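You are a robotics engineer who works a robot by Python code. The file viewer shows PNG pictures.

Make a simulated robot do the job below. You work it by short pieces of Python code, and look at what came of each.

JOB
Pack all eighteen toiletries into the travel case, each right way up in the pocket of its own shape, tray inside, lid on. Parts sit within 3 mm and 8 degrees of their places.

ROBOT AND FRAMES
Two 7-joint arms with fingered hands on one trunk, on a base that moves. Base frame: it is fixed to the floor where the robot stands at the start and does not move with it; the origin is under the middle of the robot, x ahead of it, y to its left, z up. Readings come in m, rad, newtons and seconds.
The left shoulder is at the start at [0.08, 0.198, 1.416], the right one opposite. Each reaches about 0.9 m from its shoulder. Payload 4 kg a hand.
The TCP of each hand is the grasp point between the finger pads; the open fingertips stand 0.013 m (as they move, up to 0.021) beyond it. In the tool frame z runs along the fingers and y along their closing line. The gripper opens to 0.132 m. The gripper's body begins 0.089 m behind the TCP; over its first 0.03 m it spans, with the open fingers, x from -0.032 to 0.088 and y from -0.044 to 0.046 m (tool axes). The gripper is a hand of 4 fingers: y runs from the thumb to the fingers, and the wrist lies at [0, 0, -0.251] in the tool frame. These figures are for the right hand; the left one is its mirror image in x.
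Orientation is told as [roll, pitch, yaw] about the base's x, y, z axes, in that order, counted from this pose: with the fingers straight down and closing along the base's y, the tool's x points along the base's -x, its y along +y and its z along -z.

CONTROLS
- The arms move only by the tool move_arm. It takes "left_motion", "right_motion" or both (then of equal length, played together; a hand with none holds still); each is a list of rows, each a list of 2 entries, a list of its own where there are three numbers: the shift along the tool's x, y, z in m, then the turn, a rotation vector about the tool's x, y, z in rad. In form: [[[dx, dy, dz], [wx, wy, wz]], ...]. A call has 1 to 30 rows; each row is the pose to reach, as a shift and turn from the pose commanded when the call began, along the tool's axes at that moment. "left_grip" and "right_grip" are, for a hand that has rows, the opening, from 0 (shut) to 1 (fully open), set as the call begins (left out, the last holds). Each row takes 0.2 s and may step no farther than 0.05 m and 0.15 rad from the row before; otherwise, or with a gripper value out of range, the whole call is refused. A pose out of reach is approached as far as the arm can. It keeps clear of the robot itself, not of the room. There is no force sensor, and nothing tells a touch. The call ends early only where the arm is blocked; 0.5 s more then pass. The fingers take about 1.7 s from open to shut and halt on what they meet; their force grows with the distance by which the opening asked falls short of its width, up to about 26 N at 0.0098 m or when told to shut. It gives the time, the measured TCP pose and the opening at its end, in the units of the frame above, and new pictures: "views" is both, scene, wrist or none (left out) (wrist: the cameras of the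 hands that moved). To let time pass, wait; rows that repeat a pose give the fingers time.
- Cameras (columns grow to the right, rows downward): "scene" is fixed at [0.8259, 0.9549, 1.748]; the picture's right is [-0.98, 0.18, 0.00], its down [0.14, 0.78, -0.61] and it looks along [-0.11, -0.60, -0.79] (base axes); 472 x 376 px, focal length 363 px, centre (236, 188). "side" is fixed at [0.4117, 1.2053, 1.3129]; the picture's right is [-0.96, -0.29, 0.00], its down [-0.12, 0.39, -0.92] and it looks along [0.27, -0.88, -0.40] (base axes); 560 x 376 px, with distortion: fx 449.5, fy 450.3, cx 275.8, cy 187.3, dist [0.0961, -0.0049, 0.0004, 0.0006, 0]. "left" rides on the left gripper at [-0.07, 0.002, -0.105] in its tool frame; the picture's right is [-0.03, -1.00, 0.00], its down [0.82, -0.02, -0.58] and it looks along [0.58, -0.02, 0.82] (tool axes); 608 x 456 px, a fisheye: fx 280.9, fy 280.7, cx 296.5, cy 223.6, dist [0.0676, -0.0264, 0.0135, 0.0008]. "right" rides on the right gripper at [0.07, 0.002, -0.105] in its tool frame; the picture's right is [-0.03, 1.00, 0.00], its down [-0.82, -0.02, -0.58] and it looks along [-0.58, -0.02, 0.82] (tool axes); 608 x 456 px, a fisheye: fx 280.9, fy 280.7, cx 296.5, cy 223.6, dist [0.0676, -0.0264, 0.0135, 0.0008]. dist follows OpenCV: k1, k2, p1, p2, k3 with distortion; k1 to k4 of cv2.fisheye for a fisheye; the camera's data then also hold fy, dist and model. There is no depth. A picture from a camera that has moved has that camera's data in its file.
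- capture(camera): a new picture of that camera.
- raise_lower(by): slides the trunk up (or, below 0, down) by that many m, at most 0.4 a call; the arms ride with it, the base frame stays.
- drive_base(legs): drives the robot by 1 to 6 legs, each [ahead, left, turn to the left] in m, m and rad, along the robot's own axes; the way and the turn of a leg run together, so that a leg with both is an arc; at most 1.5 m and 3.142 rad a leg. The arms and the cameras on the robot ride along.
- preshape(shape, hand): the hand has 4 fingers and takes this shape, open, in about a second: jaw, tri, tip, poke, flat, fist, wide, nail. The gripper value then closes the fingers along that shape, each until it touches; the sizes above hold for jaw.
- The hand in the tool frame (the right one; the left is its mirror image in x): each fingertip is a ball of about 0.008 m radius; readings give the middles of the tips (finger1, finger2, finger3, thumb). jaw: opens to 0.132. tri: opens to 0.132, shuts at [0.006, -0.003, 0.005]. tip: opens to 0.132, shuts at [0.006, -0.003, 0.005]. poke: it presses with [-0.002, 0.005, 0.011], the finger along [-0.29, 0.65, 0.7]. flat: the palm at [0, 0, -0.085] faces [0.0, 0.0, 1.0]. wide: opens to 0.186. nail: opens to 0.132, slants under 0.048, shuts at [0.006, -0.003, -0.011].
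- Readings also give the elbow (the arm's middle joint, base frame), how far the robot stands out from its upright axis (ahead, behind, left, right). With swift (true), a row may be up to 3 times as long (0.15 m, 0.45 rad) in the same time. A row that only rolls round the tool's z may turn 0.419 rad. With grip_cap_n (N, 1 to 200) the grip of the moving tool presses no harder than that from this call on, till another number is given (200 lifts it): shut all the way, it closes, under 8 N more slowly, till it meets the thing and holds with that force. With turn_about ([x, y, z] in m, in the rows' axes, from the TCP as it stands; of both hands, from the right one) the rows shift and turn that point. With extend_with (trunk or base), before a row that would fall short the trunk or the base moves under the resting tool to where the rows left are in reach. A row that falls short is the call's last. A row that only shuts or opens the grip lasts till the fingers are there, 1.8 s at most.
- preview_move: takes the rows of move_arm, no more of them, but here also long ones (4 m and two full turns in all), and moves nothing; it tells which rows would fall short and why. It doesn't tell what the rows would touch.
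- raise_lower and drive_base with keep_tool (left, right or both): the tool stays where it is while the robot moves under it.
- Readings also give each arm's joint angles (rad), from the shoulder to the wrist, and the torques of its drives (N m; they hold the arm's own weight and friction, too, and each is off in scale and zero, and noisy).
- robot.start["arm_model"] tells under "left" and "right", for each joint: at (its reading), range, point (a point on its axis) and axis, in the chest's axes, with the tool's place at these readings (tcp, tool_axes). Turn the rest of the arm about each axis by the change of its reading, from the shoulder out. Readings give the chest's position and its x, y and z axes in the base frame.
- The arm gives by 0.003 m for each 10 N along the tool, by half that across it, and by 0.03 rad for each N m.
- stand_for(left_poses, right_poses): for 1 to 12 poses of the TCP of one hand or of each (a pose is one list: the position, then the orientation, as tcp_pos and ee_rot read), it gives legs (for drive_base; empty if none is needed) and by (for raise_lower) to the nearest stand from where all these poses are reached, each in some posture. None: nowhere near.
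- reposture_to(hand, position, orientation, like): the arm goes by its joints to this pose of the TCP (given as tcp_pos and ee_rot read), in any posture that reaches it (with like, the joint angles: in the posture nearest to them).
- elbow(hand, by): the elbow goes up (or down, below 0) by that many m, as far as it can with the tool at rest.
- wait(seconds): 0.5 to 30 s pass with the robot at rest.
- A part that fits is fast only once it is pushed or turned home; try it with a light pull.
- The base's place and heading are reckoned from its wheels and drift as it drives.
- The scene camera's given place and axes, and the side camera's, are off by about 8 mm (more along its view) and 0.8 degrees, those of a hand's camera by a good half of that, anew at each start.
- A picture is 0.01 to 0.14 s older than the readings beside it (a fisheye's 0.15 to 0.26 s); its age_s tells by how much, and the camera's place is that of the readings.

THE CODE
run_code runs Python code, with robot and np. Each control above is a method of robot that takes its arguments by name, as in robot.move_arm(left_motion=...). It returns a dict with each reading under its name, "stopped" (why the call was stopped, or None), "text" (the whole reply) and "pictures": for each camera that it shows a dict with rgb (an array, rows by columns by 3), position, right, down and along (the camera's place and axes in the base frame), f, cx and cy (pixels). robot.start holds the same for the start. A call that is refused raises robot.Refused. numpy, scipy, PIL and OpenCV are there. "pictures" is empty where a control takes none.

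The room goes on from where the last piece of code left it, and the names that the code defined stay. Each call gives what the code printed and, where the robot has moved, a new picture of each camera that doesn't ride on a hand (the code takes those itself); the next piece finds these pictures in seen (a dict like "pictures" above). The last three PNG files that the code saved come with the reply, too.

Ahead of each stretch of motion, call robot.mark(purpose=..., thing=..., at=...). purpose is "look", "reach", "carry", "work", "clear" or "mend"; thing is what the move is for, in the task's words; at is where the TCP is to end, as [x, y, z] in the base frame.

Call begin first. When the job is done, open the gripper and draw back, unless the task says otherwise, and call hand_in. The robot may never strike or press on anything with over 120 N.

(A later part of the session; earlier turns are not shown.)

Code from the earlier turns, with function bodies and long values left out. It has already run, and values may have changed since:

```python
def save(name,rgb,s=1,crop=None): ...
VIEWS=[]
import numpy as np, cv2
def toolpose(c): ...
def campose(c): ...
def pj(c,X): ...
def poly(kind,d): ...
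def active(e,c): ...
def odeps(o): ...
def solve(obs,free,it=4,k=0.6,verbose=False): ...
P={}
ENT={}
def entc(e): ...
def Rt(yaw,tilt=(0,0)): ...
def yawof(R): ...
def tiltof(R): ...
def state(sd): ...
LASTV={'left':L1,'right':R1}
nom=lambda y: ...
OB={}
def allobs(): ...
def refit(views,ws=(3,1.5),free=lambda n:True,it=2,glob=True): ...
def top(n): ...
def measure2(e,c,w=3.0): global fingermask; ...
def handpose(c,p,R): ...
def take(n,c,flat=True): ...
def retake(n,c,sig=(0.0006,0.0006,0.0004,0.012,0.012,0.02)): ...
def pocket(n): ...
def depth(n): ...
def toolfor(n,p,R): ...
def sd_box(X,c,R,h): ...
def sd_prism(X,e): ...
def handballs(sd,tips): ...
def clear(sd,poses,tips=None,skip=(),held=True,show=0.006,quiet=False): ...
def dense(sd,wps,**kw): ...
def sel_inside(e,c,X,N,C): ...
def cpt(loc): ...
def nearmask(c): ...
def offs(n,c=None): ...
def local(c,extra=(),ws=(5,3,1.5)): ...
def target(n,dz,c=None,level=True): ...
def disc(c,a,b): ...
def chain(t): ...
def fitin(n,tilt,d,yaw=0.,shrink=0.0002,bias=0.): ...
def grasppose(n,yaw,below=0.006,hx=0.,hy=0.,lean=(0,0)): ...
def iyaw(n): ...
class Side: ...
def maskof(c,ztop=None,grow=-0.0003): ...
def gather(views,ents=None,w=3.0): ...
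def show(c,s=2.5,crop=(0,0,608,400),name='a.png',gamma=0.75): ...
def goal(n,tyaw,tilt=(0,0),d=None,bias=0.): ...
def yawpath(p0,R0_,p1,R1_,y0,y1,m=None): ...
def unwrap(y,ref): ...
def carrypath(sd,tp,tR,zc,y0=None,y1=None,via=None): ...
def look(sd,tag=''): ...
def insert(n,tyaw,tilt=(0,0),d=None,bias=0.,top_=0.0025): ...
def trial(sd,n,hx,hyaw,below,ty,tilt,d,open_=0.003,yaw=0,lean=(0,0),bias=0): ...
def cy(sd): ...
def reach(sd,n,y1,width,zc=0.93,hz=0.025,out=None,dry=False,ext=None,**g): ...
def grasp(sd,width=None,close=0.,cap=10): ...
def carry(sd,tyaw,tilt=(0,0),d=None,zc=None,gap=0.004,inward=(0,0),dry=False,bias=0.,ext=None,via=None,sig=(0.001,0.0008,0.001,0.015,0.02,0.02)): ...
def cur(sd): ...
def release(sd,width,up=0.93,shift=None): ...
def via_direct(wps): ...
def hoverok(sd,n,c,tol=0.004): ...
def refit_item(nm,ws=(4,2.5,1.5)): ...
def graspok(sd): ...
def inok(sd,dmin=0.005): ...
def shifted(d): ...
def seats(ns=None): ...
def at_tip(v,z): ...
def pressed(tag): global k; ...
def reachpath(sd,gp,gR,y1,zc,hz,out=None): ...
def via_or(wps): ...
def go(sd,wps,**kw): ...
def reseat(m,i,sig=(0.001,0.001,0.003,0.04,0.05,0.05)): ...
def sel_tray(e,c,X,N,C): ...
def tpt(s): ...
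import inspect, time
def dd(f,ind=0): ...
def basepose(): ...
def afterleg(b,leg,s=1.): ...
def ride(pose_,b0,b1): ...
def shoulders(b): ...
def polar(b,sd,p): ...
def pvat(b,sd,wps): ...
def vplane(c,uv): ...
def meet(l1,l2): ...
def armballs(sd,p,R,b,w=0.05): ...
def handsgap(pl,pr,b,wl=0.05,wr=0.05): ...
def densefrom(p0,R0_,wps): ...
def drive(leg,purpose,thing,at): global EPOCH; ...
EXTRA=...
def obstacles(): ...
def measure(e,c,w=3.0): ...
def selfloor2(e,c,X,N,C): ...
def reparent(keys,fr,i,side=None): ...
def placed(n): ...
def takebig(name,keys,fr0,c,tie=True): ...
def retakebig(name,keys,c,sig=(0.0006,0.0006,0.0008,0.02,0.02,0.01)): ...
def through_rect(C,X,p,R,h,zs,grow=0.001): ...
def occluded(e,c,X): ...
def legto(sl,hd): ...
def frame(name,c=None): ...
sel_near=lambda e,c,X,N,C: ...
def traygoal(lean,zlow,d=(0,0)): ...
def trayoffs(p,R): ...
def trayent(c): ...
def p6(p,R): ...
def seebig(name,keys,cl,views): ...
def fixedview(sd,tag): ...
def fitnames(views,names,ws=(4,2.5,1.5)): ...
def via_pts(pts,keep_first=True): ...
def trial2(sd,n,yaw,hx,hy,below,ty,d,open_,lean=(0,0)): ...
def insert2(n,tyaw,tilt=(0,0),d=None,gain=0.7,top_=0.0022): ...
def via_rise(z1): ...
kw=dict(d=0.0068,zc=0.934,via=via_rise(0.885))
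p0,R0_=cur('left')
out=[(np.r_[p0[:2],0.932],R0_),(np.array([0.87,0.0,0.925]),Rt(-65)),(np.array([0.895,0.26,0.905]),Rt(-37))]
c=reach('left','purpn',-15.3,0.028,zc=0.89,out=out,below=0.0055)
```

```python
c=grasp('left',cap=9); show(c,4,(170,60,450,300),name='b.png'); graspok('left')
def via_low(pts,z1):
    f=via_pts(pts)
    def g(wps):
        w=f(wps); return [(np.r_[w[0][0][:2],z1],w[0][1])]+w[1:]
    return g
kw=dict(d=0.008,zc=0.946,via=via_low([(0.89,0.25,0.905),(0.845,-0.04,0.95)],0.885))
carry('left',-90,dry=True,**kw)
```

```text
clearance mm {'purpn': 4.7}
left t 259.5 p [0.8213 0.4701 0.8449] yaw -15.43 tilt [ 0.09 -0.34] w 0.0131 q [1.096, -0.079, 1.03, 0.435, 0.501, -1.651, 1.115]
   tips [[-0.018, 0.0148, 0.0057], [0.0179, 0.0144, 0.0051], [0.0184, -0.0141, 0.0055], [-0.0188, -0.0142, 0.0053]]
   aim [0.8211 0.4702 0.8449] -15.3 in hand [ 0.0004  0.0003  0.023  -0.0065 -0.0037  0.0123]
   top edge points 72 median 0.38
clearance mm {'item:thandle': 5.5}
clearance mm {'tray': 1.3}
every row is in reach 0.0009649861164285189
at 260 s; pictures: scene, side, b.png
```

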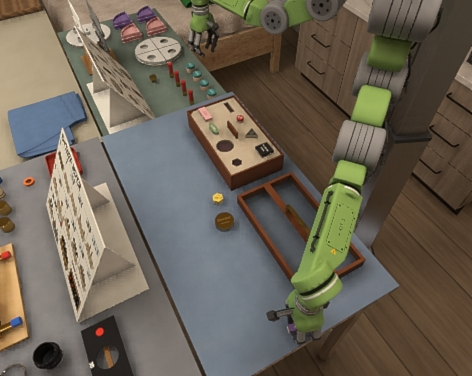

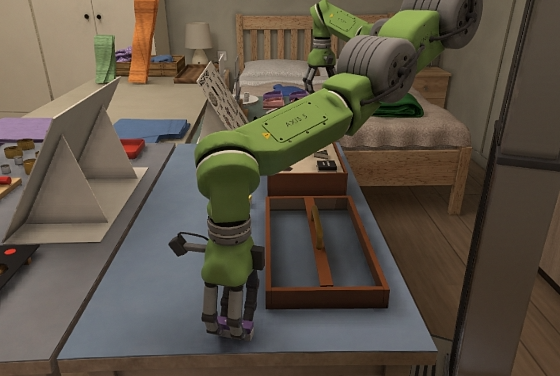

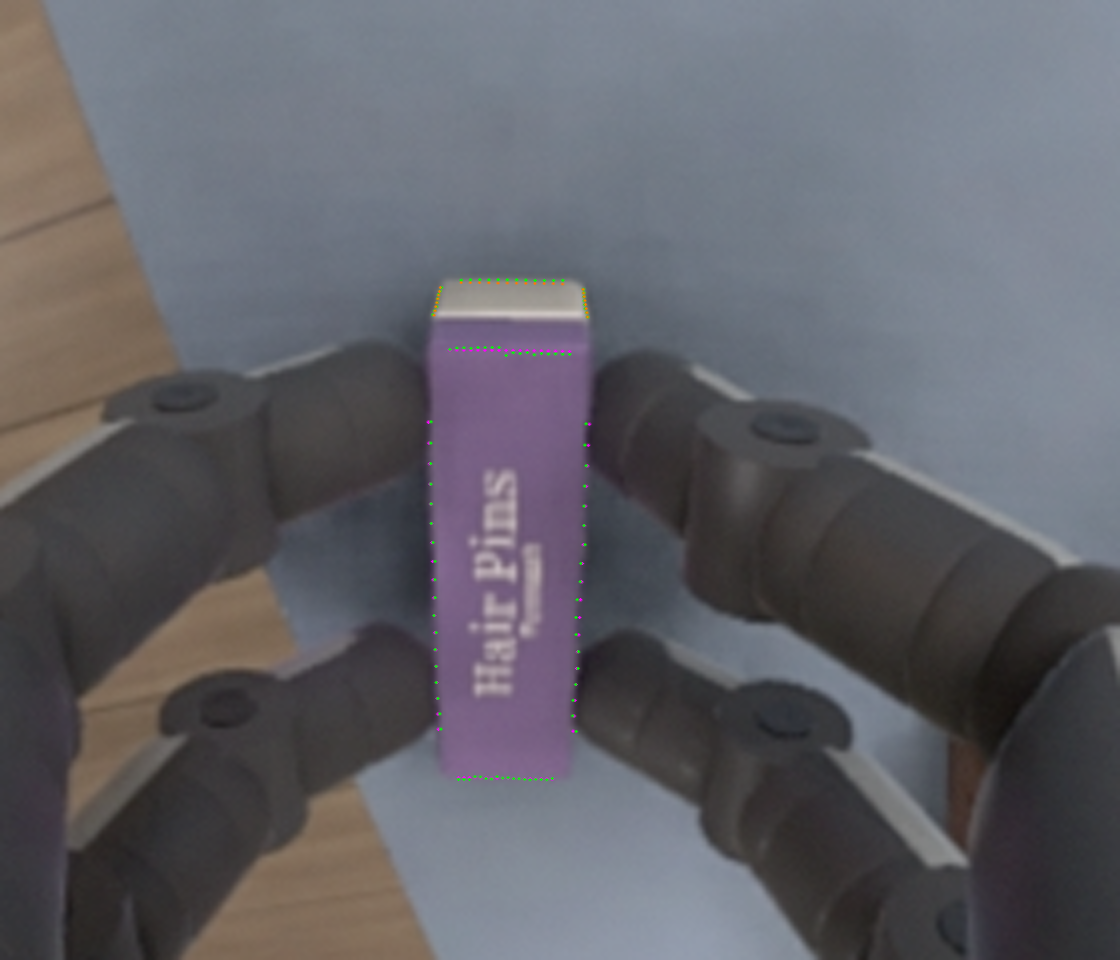

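```python
kw=dict(d=0.008,zc=0.954,via=via_low([(0.89,0.25,0.905),(0.845,-0.05,0.957)],0.885))
c=carry('left',-90,**kw); show(c,2.5); seats(['black','tri','lip','pink','gell'])
```

```text
clearance mm {}
clearance mm {'tray': 1.3}
(37067, 0.13467095213484698)
purpn foot - pocket mm [-0.05 -1.65  5.6 ] yaw -0.78 tilt [-1.22 -0.34] hand [-0.0001  0.0007  0.0219 -0.0039 -0.0254 -0.0007] view [-0.0003 -0.0013 -0.0001  0.0019 -0.0002  0.0001]
left t 265.8 p [ 0.6157 -0.2975  0.918 ] yaw -91.10 tilt [ 0.23 -0.59] w 0.0131 q [-0.888, 0.215, 1.047, 0.187, 0.525, -1.74, 1.82]
   tips [[-0.0183, 0.0143, 0.0048], [0.0186, 0.0141, 0.0053], [0.0184, -0.0141, 0.0055], [-0.0179, -0.0125, 0.0049]]
black   [-0.5 -1.1 -8. ] yaw 0.1 tilt [ 0.5 -0.9] sd z 0.2
tri     [-0.4 -0.2 -8.5] yaw -0.0 tilt [-0.2  0.7] sd z 0.5
lip     [-0.3  0.1 -8.1] yaw 0.0 tilt [0.4 0.3] sd z 0.2
pink    [-0.1  0.4 -8.8] yaw -0.1 tilt [-0.7  0.2] sd z 0.2
gell    [ 0.  -0.1 -9. ] yaw -0.0 tilt [0. 0.] sd z 9000.0
at 266 s; pictures: scene, side, a.png
```

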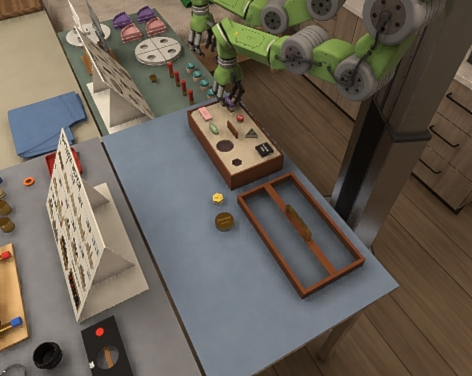

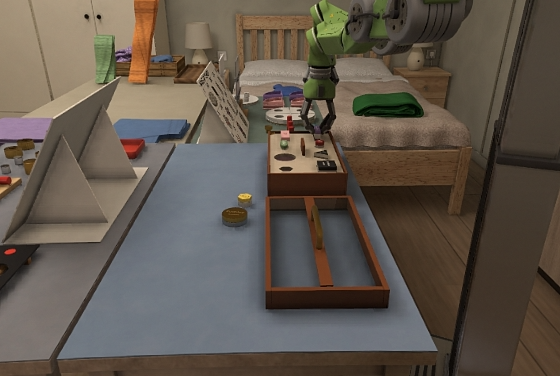

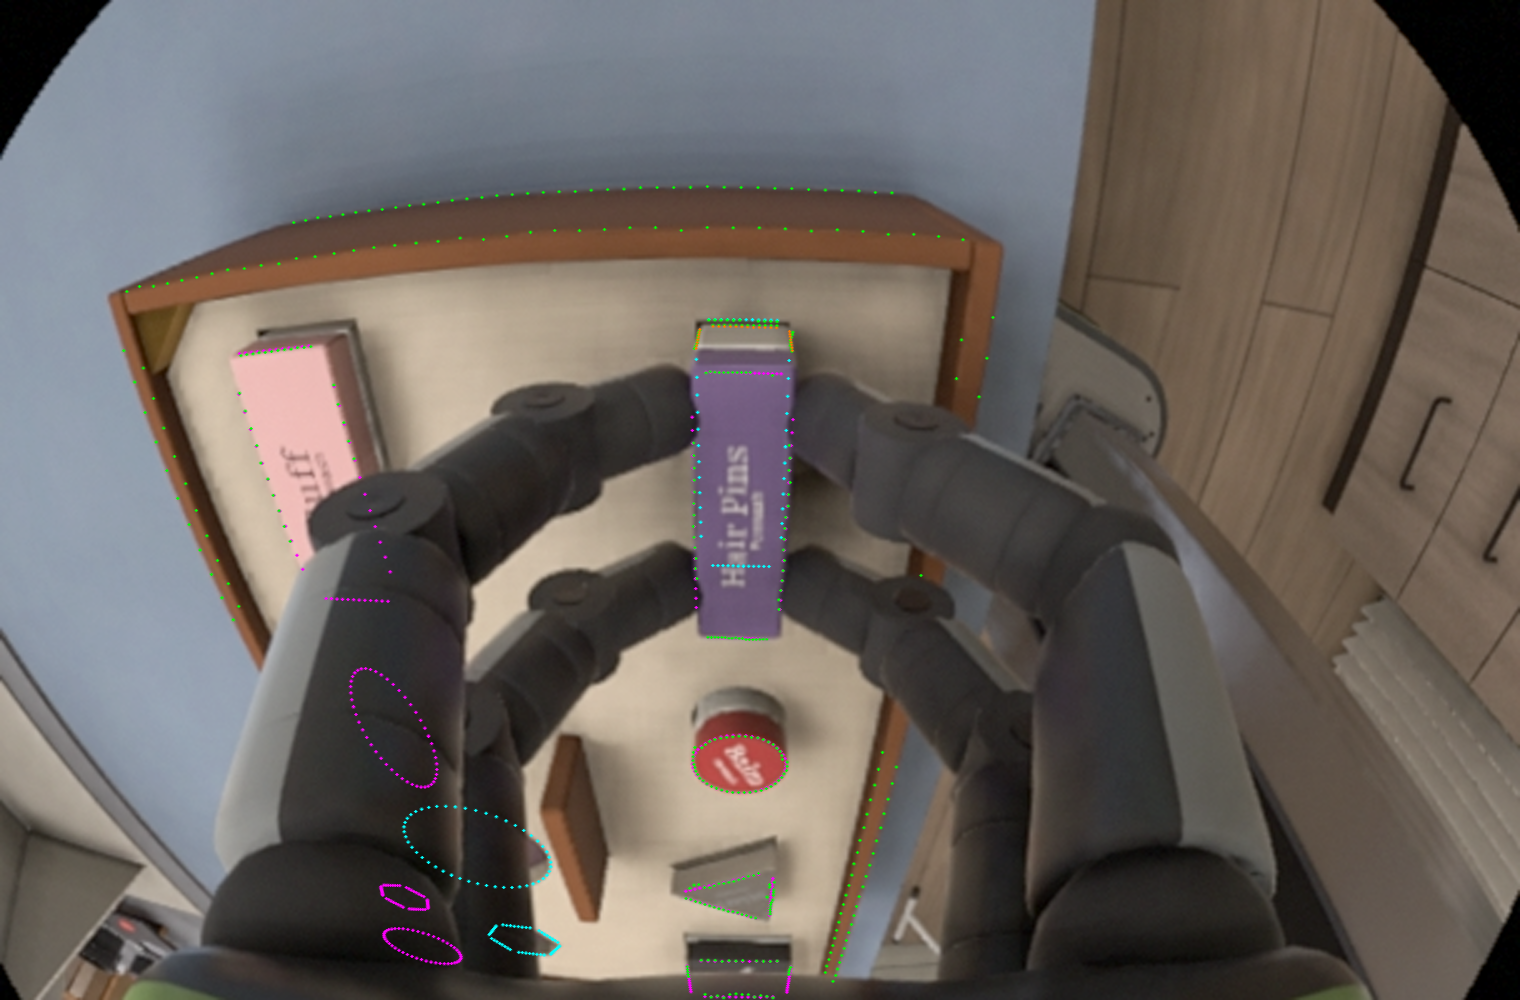

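```python
c_old=c; time.sleep(1.0); c=look('left','over purpn again'); local(c); offs('purpn'); print(toolpose(c)[0],toolpose(c_old)[0],c['T0'][0],c_old['T0'][0])
print(cv2.phaseCorrelate(c_old['img'][20:130,150:450].mean(2),c['img'][20:130,150:450].mean(2)))
g=VIEWS[c_old['id']-1]; ims=[]
for v in (g,c):
    crop=(262,115,335,265); s=6; im=cv2.resize((255*(v['rgb'][crop[1]:crop[3],crop[0]:crop[2]]/255.)**.8).astype(np.uint8),None,fx=s,fy=s,interpolation=cv2.INTER_CUBIC)
    e=[e for e in ENT.values() if e.name=='purpn' and active(e,v)][0]; p,R=frame(e.fr,v); O=poly('rect',P['di_purpn'])
    for z,col in((0,(255,128,0)),(P['_Hpurpn'][0],(255,0,255))):
        for q in (pj(v,p+np.c_[O,np.full(4,z)]@R.T)-crop[:2]+.5)*s: cv2.circle(im,(int(q[0]),int(q[1])),2,col,-1)
    if v is c:
        pp,pR=pocket('purpn')
        for q in (pj(v,pp+np.c_[poly('rect',P['dp_purpn']),np.zeros(4)]@pR.T)-crop[:2]+.5)*s: cv2.circle(im,(int(q[0]),int(q[1])),2,(0,255,255),-1)
    ims.append(im)
save('a.png',np.hstack(ims))
for v in VIEWS[-30:]:
    if v['side']=='left': print(v['tag'],(P['v%d'%v['id']][:3]*1000).round(1),np.degrees(P['v%d'%v['id']][3:]).round(2))
```

```text
purpn foot - pocket mm [-0.05 -1.96  5.94] yaw -0.87 tilt [-1.54 -0.38] hand [-0.0004  0.0008  0.0216 -0.003  -0.0313 -0.0018] view [-0.0003 -0.0013 -0.0001  0.0021 -0.0001 -0.0003]
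[ 0.6157 -0.2975  0.918 ] [ 0.6157 -0.2975  0.918 ] [ 0.6142 -0.2964  0.9185] [ 0.6142 -0.2964  0.9185]
((-0.027506141257248373, -0.0014827665456991213), 0.9920699203279283)
tray entering [-0.3  0.6  0.3] [-0.08 -0.03 -0.08]
tray entering 2 [ 0.9 -0.3 -0.3] [-0.02  0.02 -0.01]
tray down [0.2 0.4 0.3] [-0.03  0.01 -0.06]
hover pink [0.3 1.1 0. ] [ 0.02  0.01 -0.02]
hover pink 2 [ 0.3 -1.5  0.2] [-0.01  0.01  0.03]
grasp pink [-0.  -0.  -0.5] [-0.01  0.02 -0.  ]
over pink [-0.4 -0.8  1.3] [ 0.01 -0.11  0.07]
in pink [-0.5 -0.1  0.5] [-0.06 -0.1  -0.01]
hover gell [0.1 0.4 0.1] [ 0.    0.02 -0.04]
grasp gell [ 0.2  0.7 -0.4] [-0.02 -0.04  0.  ]
over gell [-1.5 -1.7 -0.2] [0.06 0.01 0.06]
in gell [-0.9  0.   0.5] [-0.01 -0.06  0.05]
hover purpn [-0.   0.5 -0.3] [-0.   -0.04  0.01]
grasp purpn [0.  0.  0.2] [ 0.01  0.02 -0.  ]
over purpn [-0.3 -1.3 -0.1] [ 0.11 -0.01  0.01]
over purpn again [-0.3 -1.3 -0.1] [ 0.12 -0.01 -0.02]
at 266 s; pictures: a.png
```

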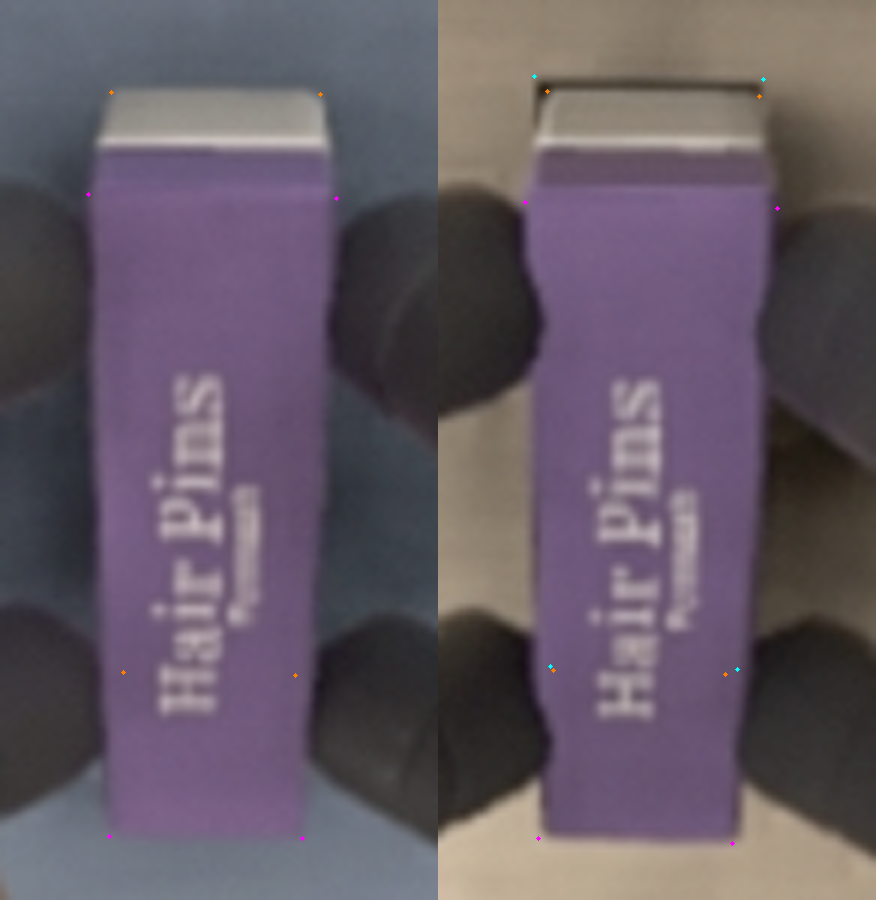

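```python
k2=ENT['purpn'].fr; k1=[o for o in EXTRA if o.get('tie')==k2][0]['deps'][1]
def dropnear(v,name):
    for o in OB[v['id']]:
        if o['e'].name==name:
            X,N=o['e'].pts(v); C=campose(v)[0]; keep=~((((C-X)*N).sum(1))[o['idx']]>0.02)
            for q in('idx','m','n'): o[q]=o[q][keep]
for v in(c_old,c): dropnear(v,'purpn')
EXTRA.append(dict(fn=lambda k1=k1,k2=k2:(P[k2]-P[k1]+[0,0,0.0005,0,0,0])/np.array([0.001,0.001,0.0003,0.005,0.004,0.02]),deps=[k1,k2],sig=1.0,k=10))
nm={k2,'v%d'%c['id'],'v%d'%c_old['id']}; print(solve([o for o in allobs() if nm&set(odeps(o))],lambda q:q in nm,it=3)); e_,_=offs('purpn')
gain=float(np.clip((abs(e_[1])-0.0009)/abs(e_[1]),0.3,1)); print(gain)
c=insert2('purpn',-90,(0,0),0.0076,gain=gain,top_=0.003); show(c,4,(170,60,450,300))
p0,R0_=cur('left'); clear('left',[(p0+[0,0,z],R0_) for z in(0,.005,.01,.02,.04)],nom(0.008+0.013),held=False,skip=('purpn',),show=0.008)
```

```text
(766, 0.19985303877368957)
purpn foot - pocket mm [-0.08 -1.7   5.55] yaw -0.78 tilt [-0.15 -0.3 ] hand [-0.0002  0.0007  0.022  -0.0049 -0.007  -0.0005] view [-0.0003 -0.0013 -0.0001  0.0021 -0.0001 -0.0003]
0.46902786014965925
clearance mm {'tray': 0.9}
purpn foot - pocket mm [-0.03  0.96 -7.65] yaw 0.38 tilt [ 1.46 -0.29] hand [0.0004 0.0006 0.0225 0.0034 0.015  0.0114] view [ 0.0002  0.0001 -0.0005  0.0018  0.0002  0.0004]
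left t 267.1 p [ 0.616  -0.2956  0.9053] yaw -90.64 tilt [ 0.6  -0.09] w 0.0124 q [-0.885, 0.237, 0.997, 0.195, 0.525, -1.724, 1.817]
   tips [[-0.0183, 0.0143, 0.0048], [0.0186, 0.0141, 0.0053], [0.0184, -0.0141, 0.0055], [-0.0179, -0.0125, 0.0049]]
   aim [ 0.6159 -0.2968  0.9048] -90.34 [ 0.4  -0.28] play 1.05
clearance mm {'tray': 1.6}
at 267 s; pictures: scene, side, a.png
```

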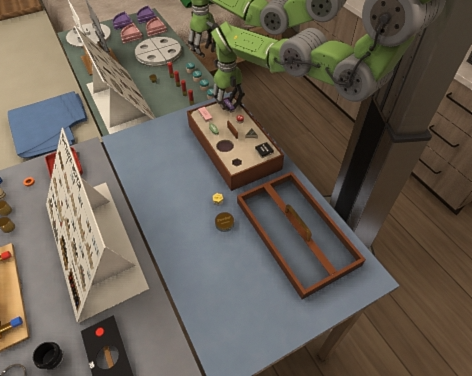

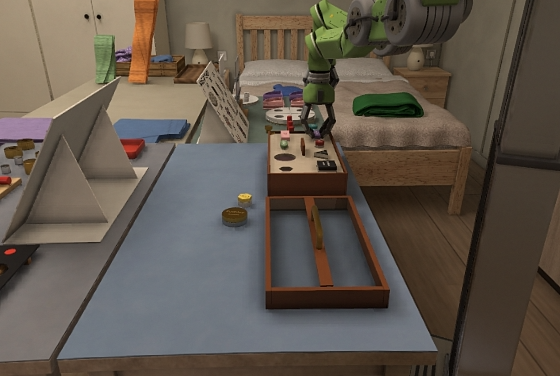

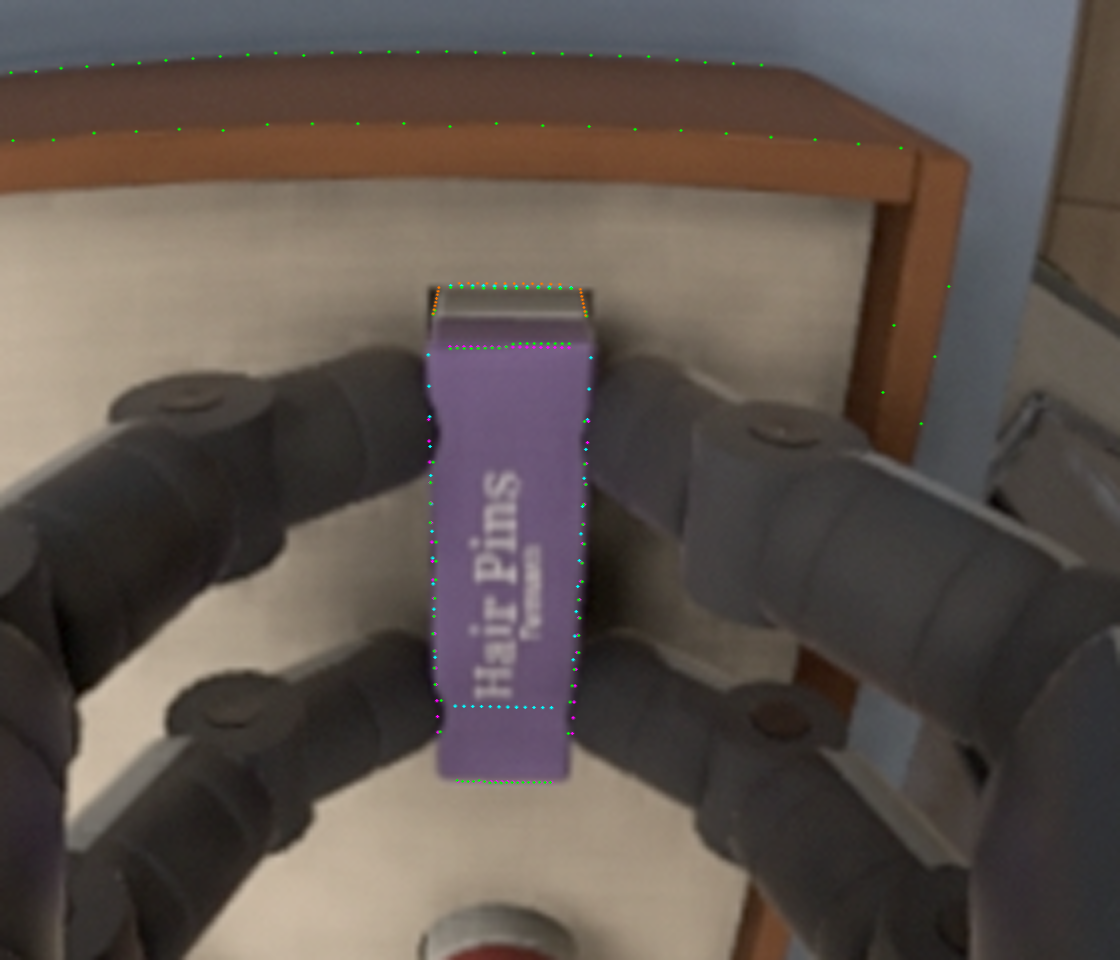

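```python
release('left',0.026,up=0.945)
p0,R0_=cur('left'); go('left',[(np.r_[p0[:2],0.945],R0_)]); 
out=[(np.array([0.80,-0.12,0.945]),Rt(-135)),(np.array([0.865,0.03,0.905]),Rt(-160))]
reach('left','powder',-172,0.06,zc=0.885,out=out,dry=True,below=0.0045)
c=reach('left','powder',-172,0.06,zc=0.885,out=out,below=0.0045); show(c,2.5); hoverok('left','powder',c)
```

```text
clearance mm {'powder': 5.4}
every row is in reach
clearance mm {'powder': 5.4}
(37944, 0.13585395505243603)
left t 273.1 p [0.8439 0.1062 0.8691] yaw -172.08 tilt [-0.24 -0.14] w 0.059 q [0.185, -0.415, 1.112, 0.869, 0.614, -1.901, -0.592]
   tips [[-0.0184, 0.0385, 0.0065], [0.0182, 0.0376, 0.0049], [0.0188, -0.0379, 0.0054], [-0.0175, -0.0371, 0.0047]]
powder  [0.8427 0.1052] 7.8 top 0.8431 item [57.2] pocket [59.3] [0.0509 0.0421] sd [0.1]
   top edge points 48 median 0.14
at 273 s; pictures: scene, side, a.png
```

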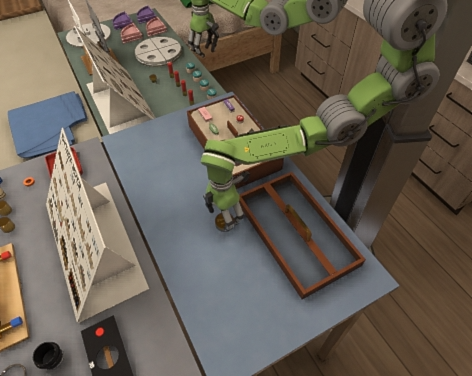

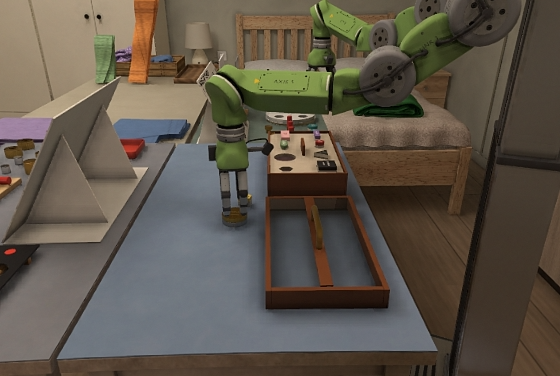

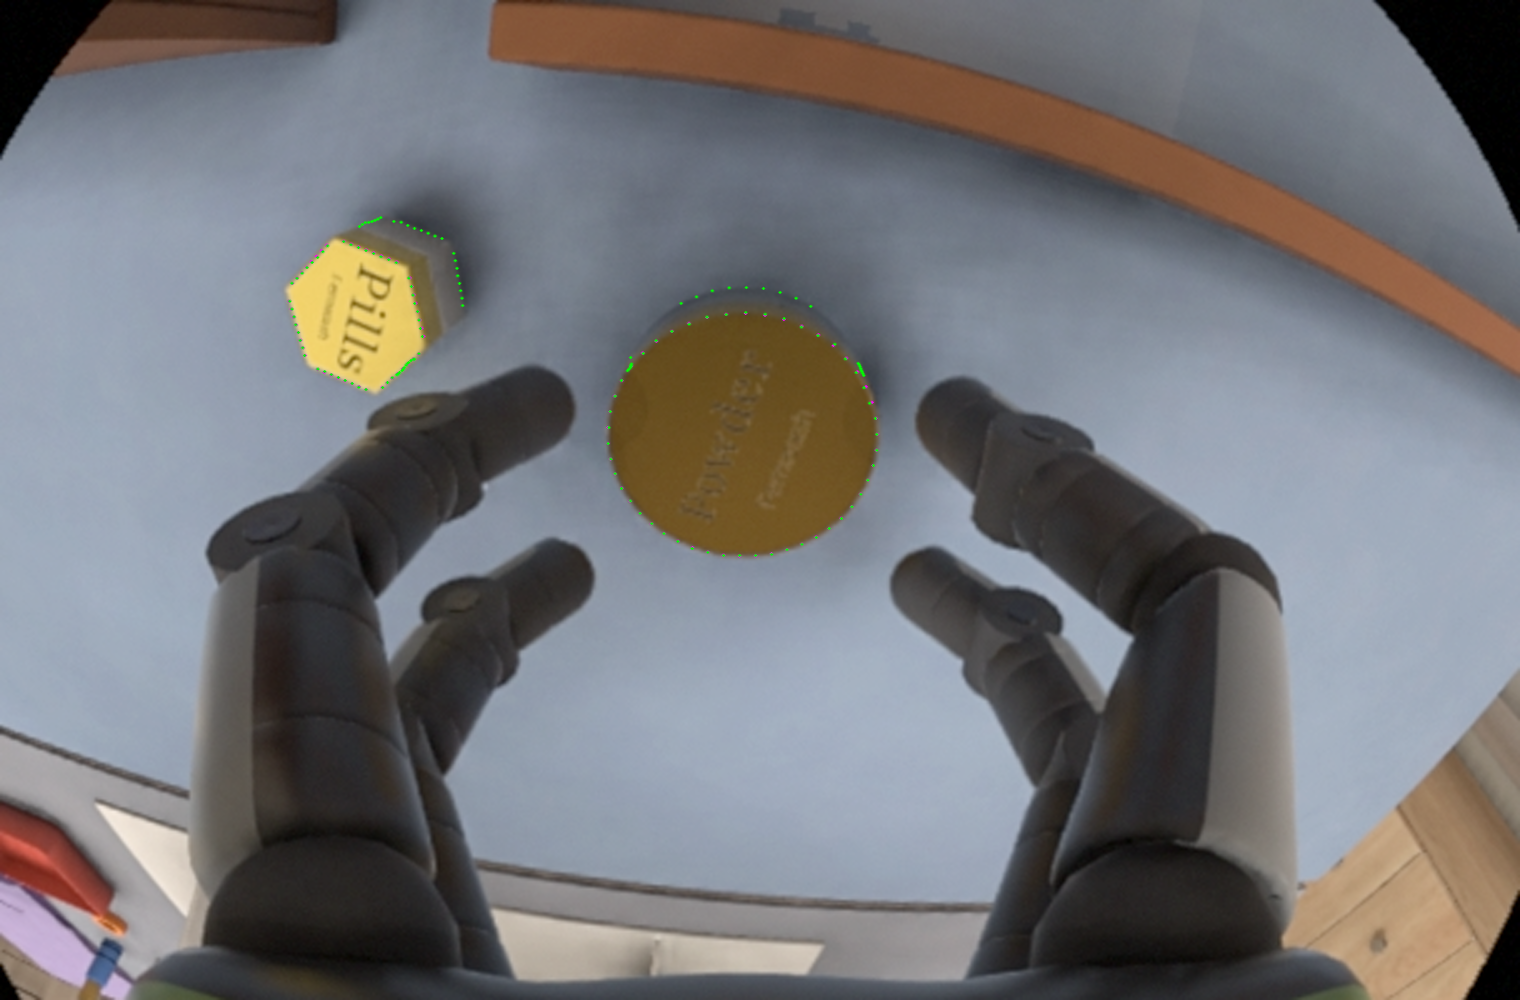

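```python
c=grasp('left',cap=10); show(c,4,(170,60,450,300),name='b.png'); graspok('left')
kw=dict(d=0.0068,zc=0.934,via=via_low([(0.835,-0.06,0.936)],0.882))
carry('left',-178,dry=True,**kw)
```

```text
clearance mm {'powder': 4.4}
left t 275.1 p [0.8427 0.1042 0.8437] yaw -172.13 tilt [-0.03  0.37] w 0.0433 q [0.176, -0.367, 1.04, 0.831, 0.576, -1.827, -0.62]
   tips [[-0.0181, 0.0284, 0.0052], [0.0179, 0.0306, 0.0049], [0.0182, -0.03, 0.0053], [-0.0183, -0.0289, 0.0042]]
   aim [0.8427 0.1052 0.8436] -172 in hand [ 0.0005  0.0003  0.0216 -0.0009  0.0048  3.1413]
   top edge points 70 median 0.21
clearance mm {}
clearance mm {'tray': 1.4}
every row is in reach 0.0010928965256142703
at 275 s; pictures: scene, side, b.png
```

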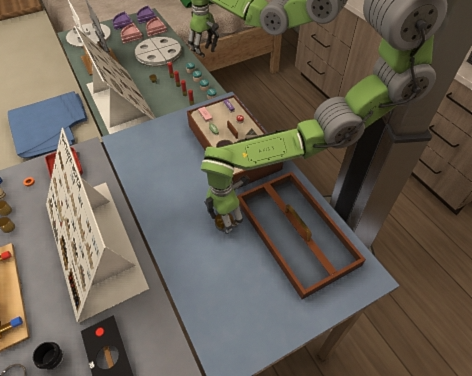

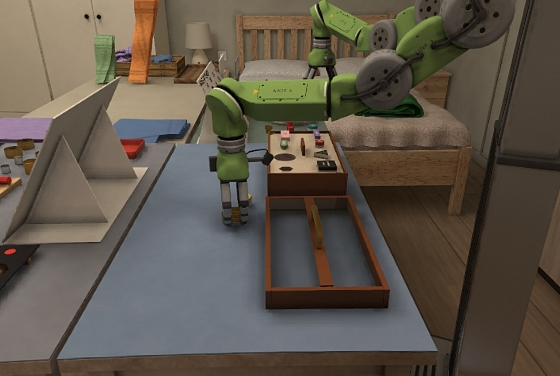

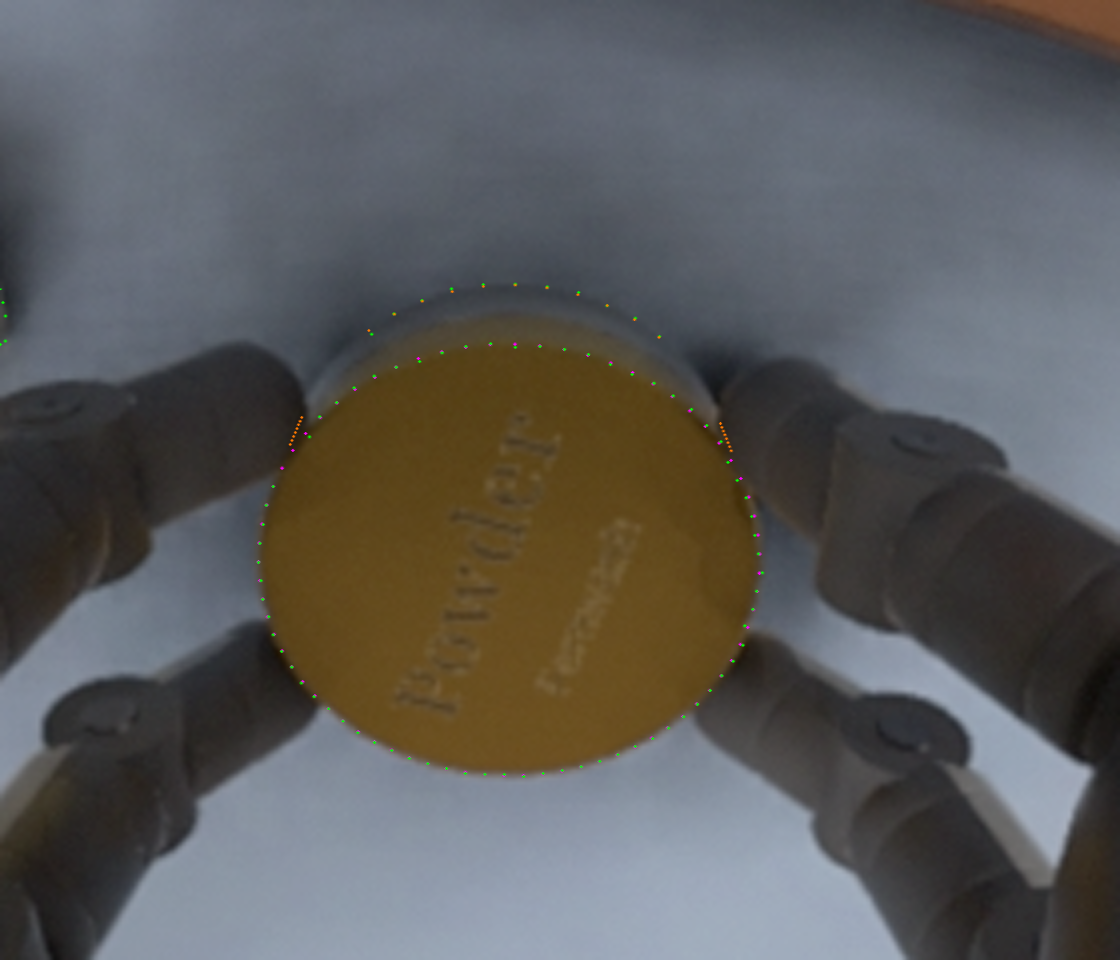

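```python
c=carry('left',-178,**kw); show(c,2.5); seats(['black','tri','lip','pink','gell','purpn'])
```

```text
clearance mm {}
clearance mm {'tray': 1.4}
(38363, 0.13660198470972784)
powder foot - pocket mm [ 0.48 -1.34  4.75] yaw -0.00 tilt [ 0.03 -0.11] hand [0.0005 0.0002 0.0205 0.002  0.0059 3.1413] view [ 0.0005 -0.0014  0.0009  0.0038  0.0003  0.0013]
left t 278.1 p [ 0.7196 -0.1291  0.9158] yaw -177.88 tilt [0.13 0.23] w 0.0425 q [-0.511, -0.379, 1.29, 0.716, 0.661, -1.99, 0.045]
   tips [[-0.0181, 0.0284, 0.0052], [0.0184, 0.0289, 0.0047], [0.0191, -0.0299, 0.0047], [-0.019, -0.028, 0.0045]]
black   [-0.6 -1.2 -8.3] yaw 0.0 tilt [ 0.  -0.4] sd z 0.2
tri     [-0.5 -0.2 -8.4] yaw -0.5 tilt [-0.2  0.3] sd z 0.5
lip     [-0.5  0.1 -8.2] yaw 0.0 tilt [0.  0.5] sd z 0.1
pink    [-0.3  0.7 -8.6] yaw -0.1 tilt [-0.1  0.8] sd z 0.1
gell    [ 0.5  0.1 -8.7] yaw 0.1 tilt [0.6 0.4] sd z 1.0
purpn   [ 0. -0. -9.] yaw 0.0 tilt [0. 0.] sd z 9000.0
at 278 s; pictures: scene, side, a.png
```

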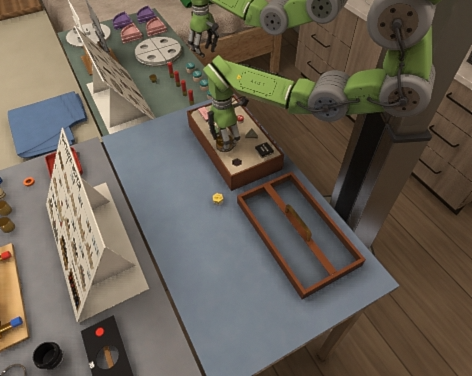

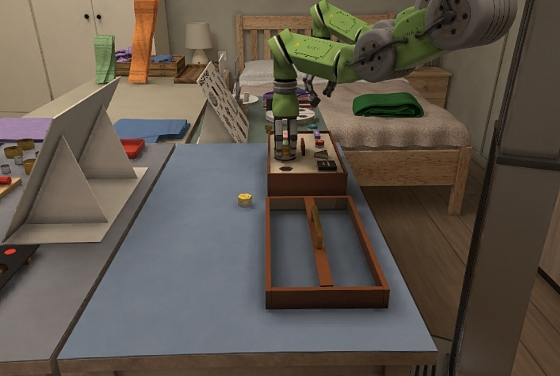

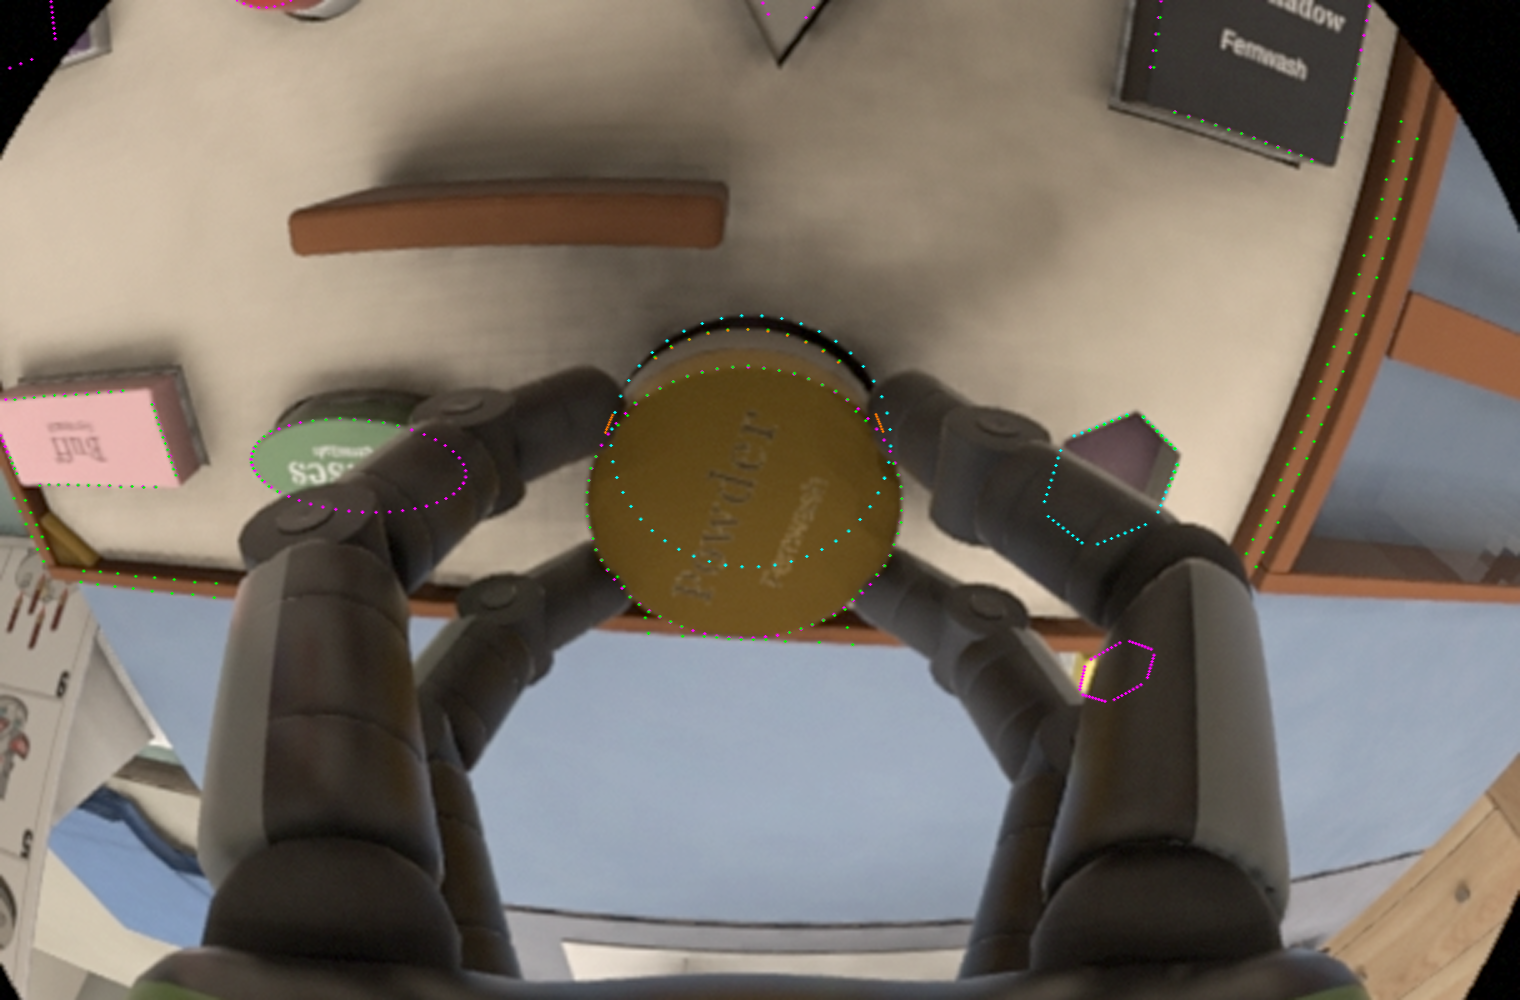

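```python
def insert3(n,tyaw,d,dcmd,top_=0.003):
    sd=ENT[n].side; tp,tR,play,d=goal(n,tyaw,(0,0),d,0.); p,R=frame(ENT[n].fr,LASTV[sd]); e=(p-pocket(n)[0])*[1,1,0]; tp=tp+e+np.r_[dcmd,0]
    a=tp+[0,0,d+top_]; clear(sd,[(a,tR),(tp,tR)],show=0.004)
    go(sd,[(a,tR),(tp,tR)],blend=0.001,vmax=0.005,wmax=0.015,acc=0.002,hold=1)
    c=look(sd,'in '+n); retake(n,c,(0.001,0.001,0.001,0.02,0.03,0.02)); local(c); offs(n); state(sd); print('   aim',tp,round(yawof(tR),2),tiltof(tR).round(2),'play',round(play*1000,2)); return c
c=insert3('powder',-178,0.0064,(-0.00045,0.00055)); show(c,4,(170,60,450,300)); inok('left',0.004)
p0,R0_=cur('left'); clear('left',[(p0+[0,0,z],R0_) for z in(0,.005,.01,.02,.04)],nom(0.008+0.028),held=False,skip=('powder',),show=0.008)
```

```text
clearance mm {'tray': 1.0}
powder foot - pocket mm [-0.46 -0.1  -6.99] yaw 0.00 tilt [0.29 0.37] hand [ 0.0005  0.0002  0.0208 -0.0031 -0.0024  3.1413] view [-0.0007 -0.001  -0.0001  0.003   0.0003  0.0009]
left t 279.6 p [ 0.7186 -0.1279  0.9043] yaw -177.92 tilt [0.11 0.23] w 0.0418 q [-0.511, -0.372, 1.26, 0.714, 0.644, -1.955, 0.028]
   tips [[-0.0181, 0.0284, 0.0052], [0.0184, 0.0289, 0.0047], [0.0191, -0.0299, 0.0047], [-0.019, -0.028, 0.0045]]
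   aim [ 0.7192 -0.1286  0.9047] -178.0 [0.1  0.34] play 1.1
   top edge points 66 median 0.35
clearance mm {'tray': 0.6}
at 280 s; pictures: scene, side, a.png
```

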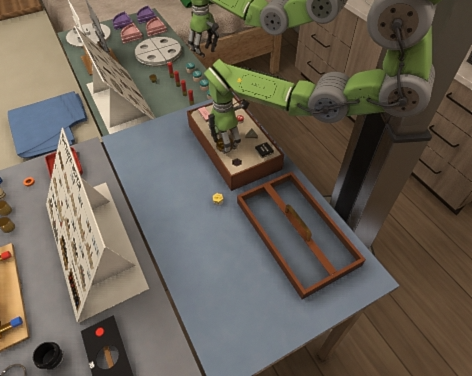

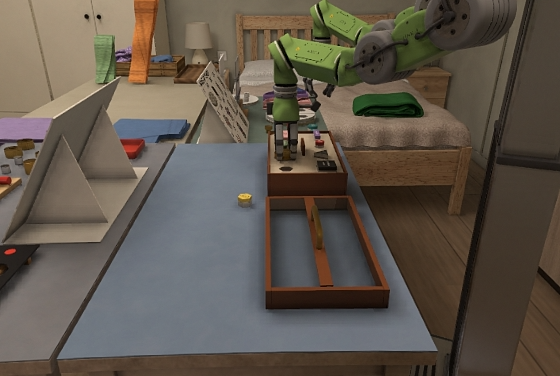

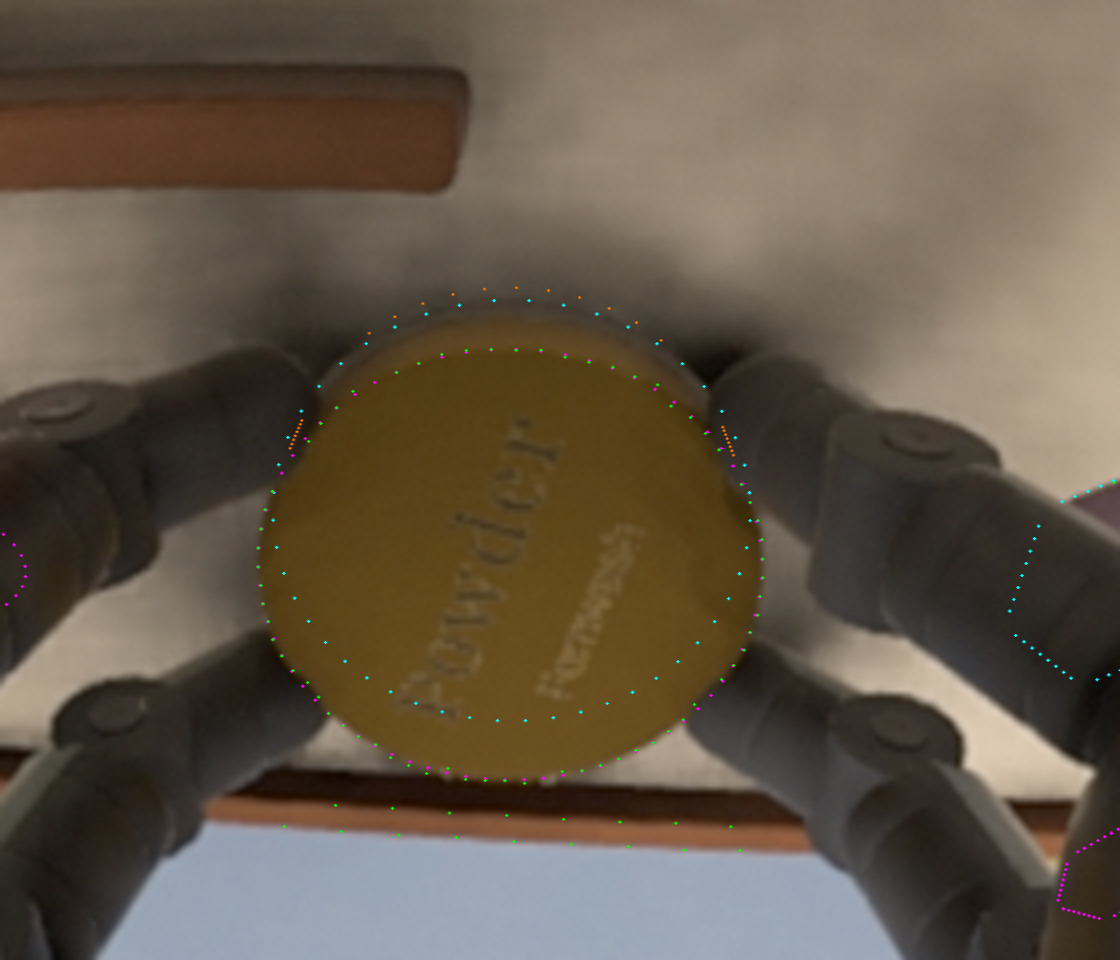

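```python
p0,R0_=cur('left'); out=[(np.r_[p0[:2],0.928],R0_),(np.array([0.822,-0.02,0.925]),Rt(-170))]
reach('left','yhex',-167.8,0.056,zc=0.895,out=out,dry=True,below=0.0055)
gp,gR=grasppose('yhex',-167.8,below=0.0055); clear('left',dense('left',reachpath('left',gp,gR,-167.8,0.895,0.025,out))[8:],nom(0.036),held=False,skip=('powder',),show=0.015)
release('left',0.056,up=0.928)
c=reach('left','yhex',-167.8,0.056,zc=0.895,out=out,below=0.0055); show(c,2.5); hoverok('left','yhex',c)
```

```text
clearance mm {}
every row is in reach
clearance mm {}
clearance mm {}
(38684, 0.13681398386945248)
left t 283.0 p [0.8228 0.0222 0.8695] yaw -168.18 tilt [-0.05  0.2 ] w 0.0563 q [-0.045, -0.394, 1.173, 0.757, 0.597, -1.866, -0.312]
   tips [[-0.0179, 0.0347, 0.0047], [0.0176, 0.0367, 0.0053], [0.0179, -0.0361, 0.0045], [-0.0188, -0.0358, 0.0049]]
yhex    [0.8234 0.0213] 12.1 top 0.8452 item [34.3] pocket [36.8] [0.0509 0.1264] sd [0.1]
   top edge points 48 median 0.18
at 283 s; pictures: scene, side, a.png
```

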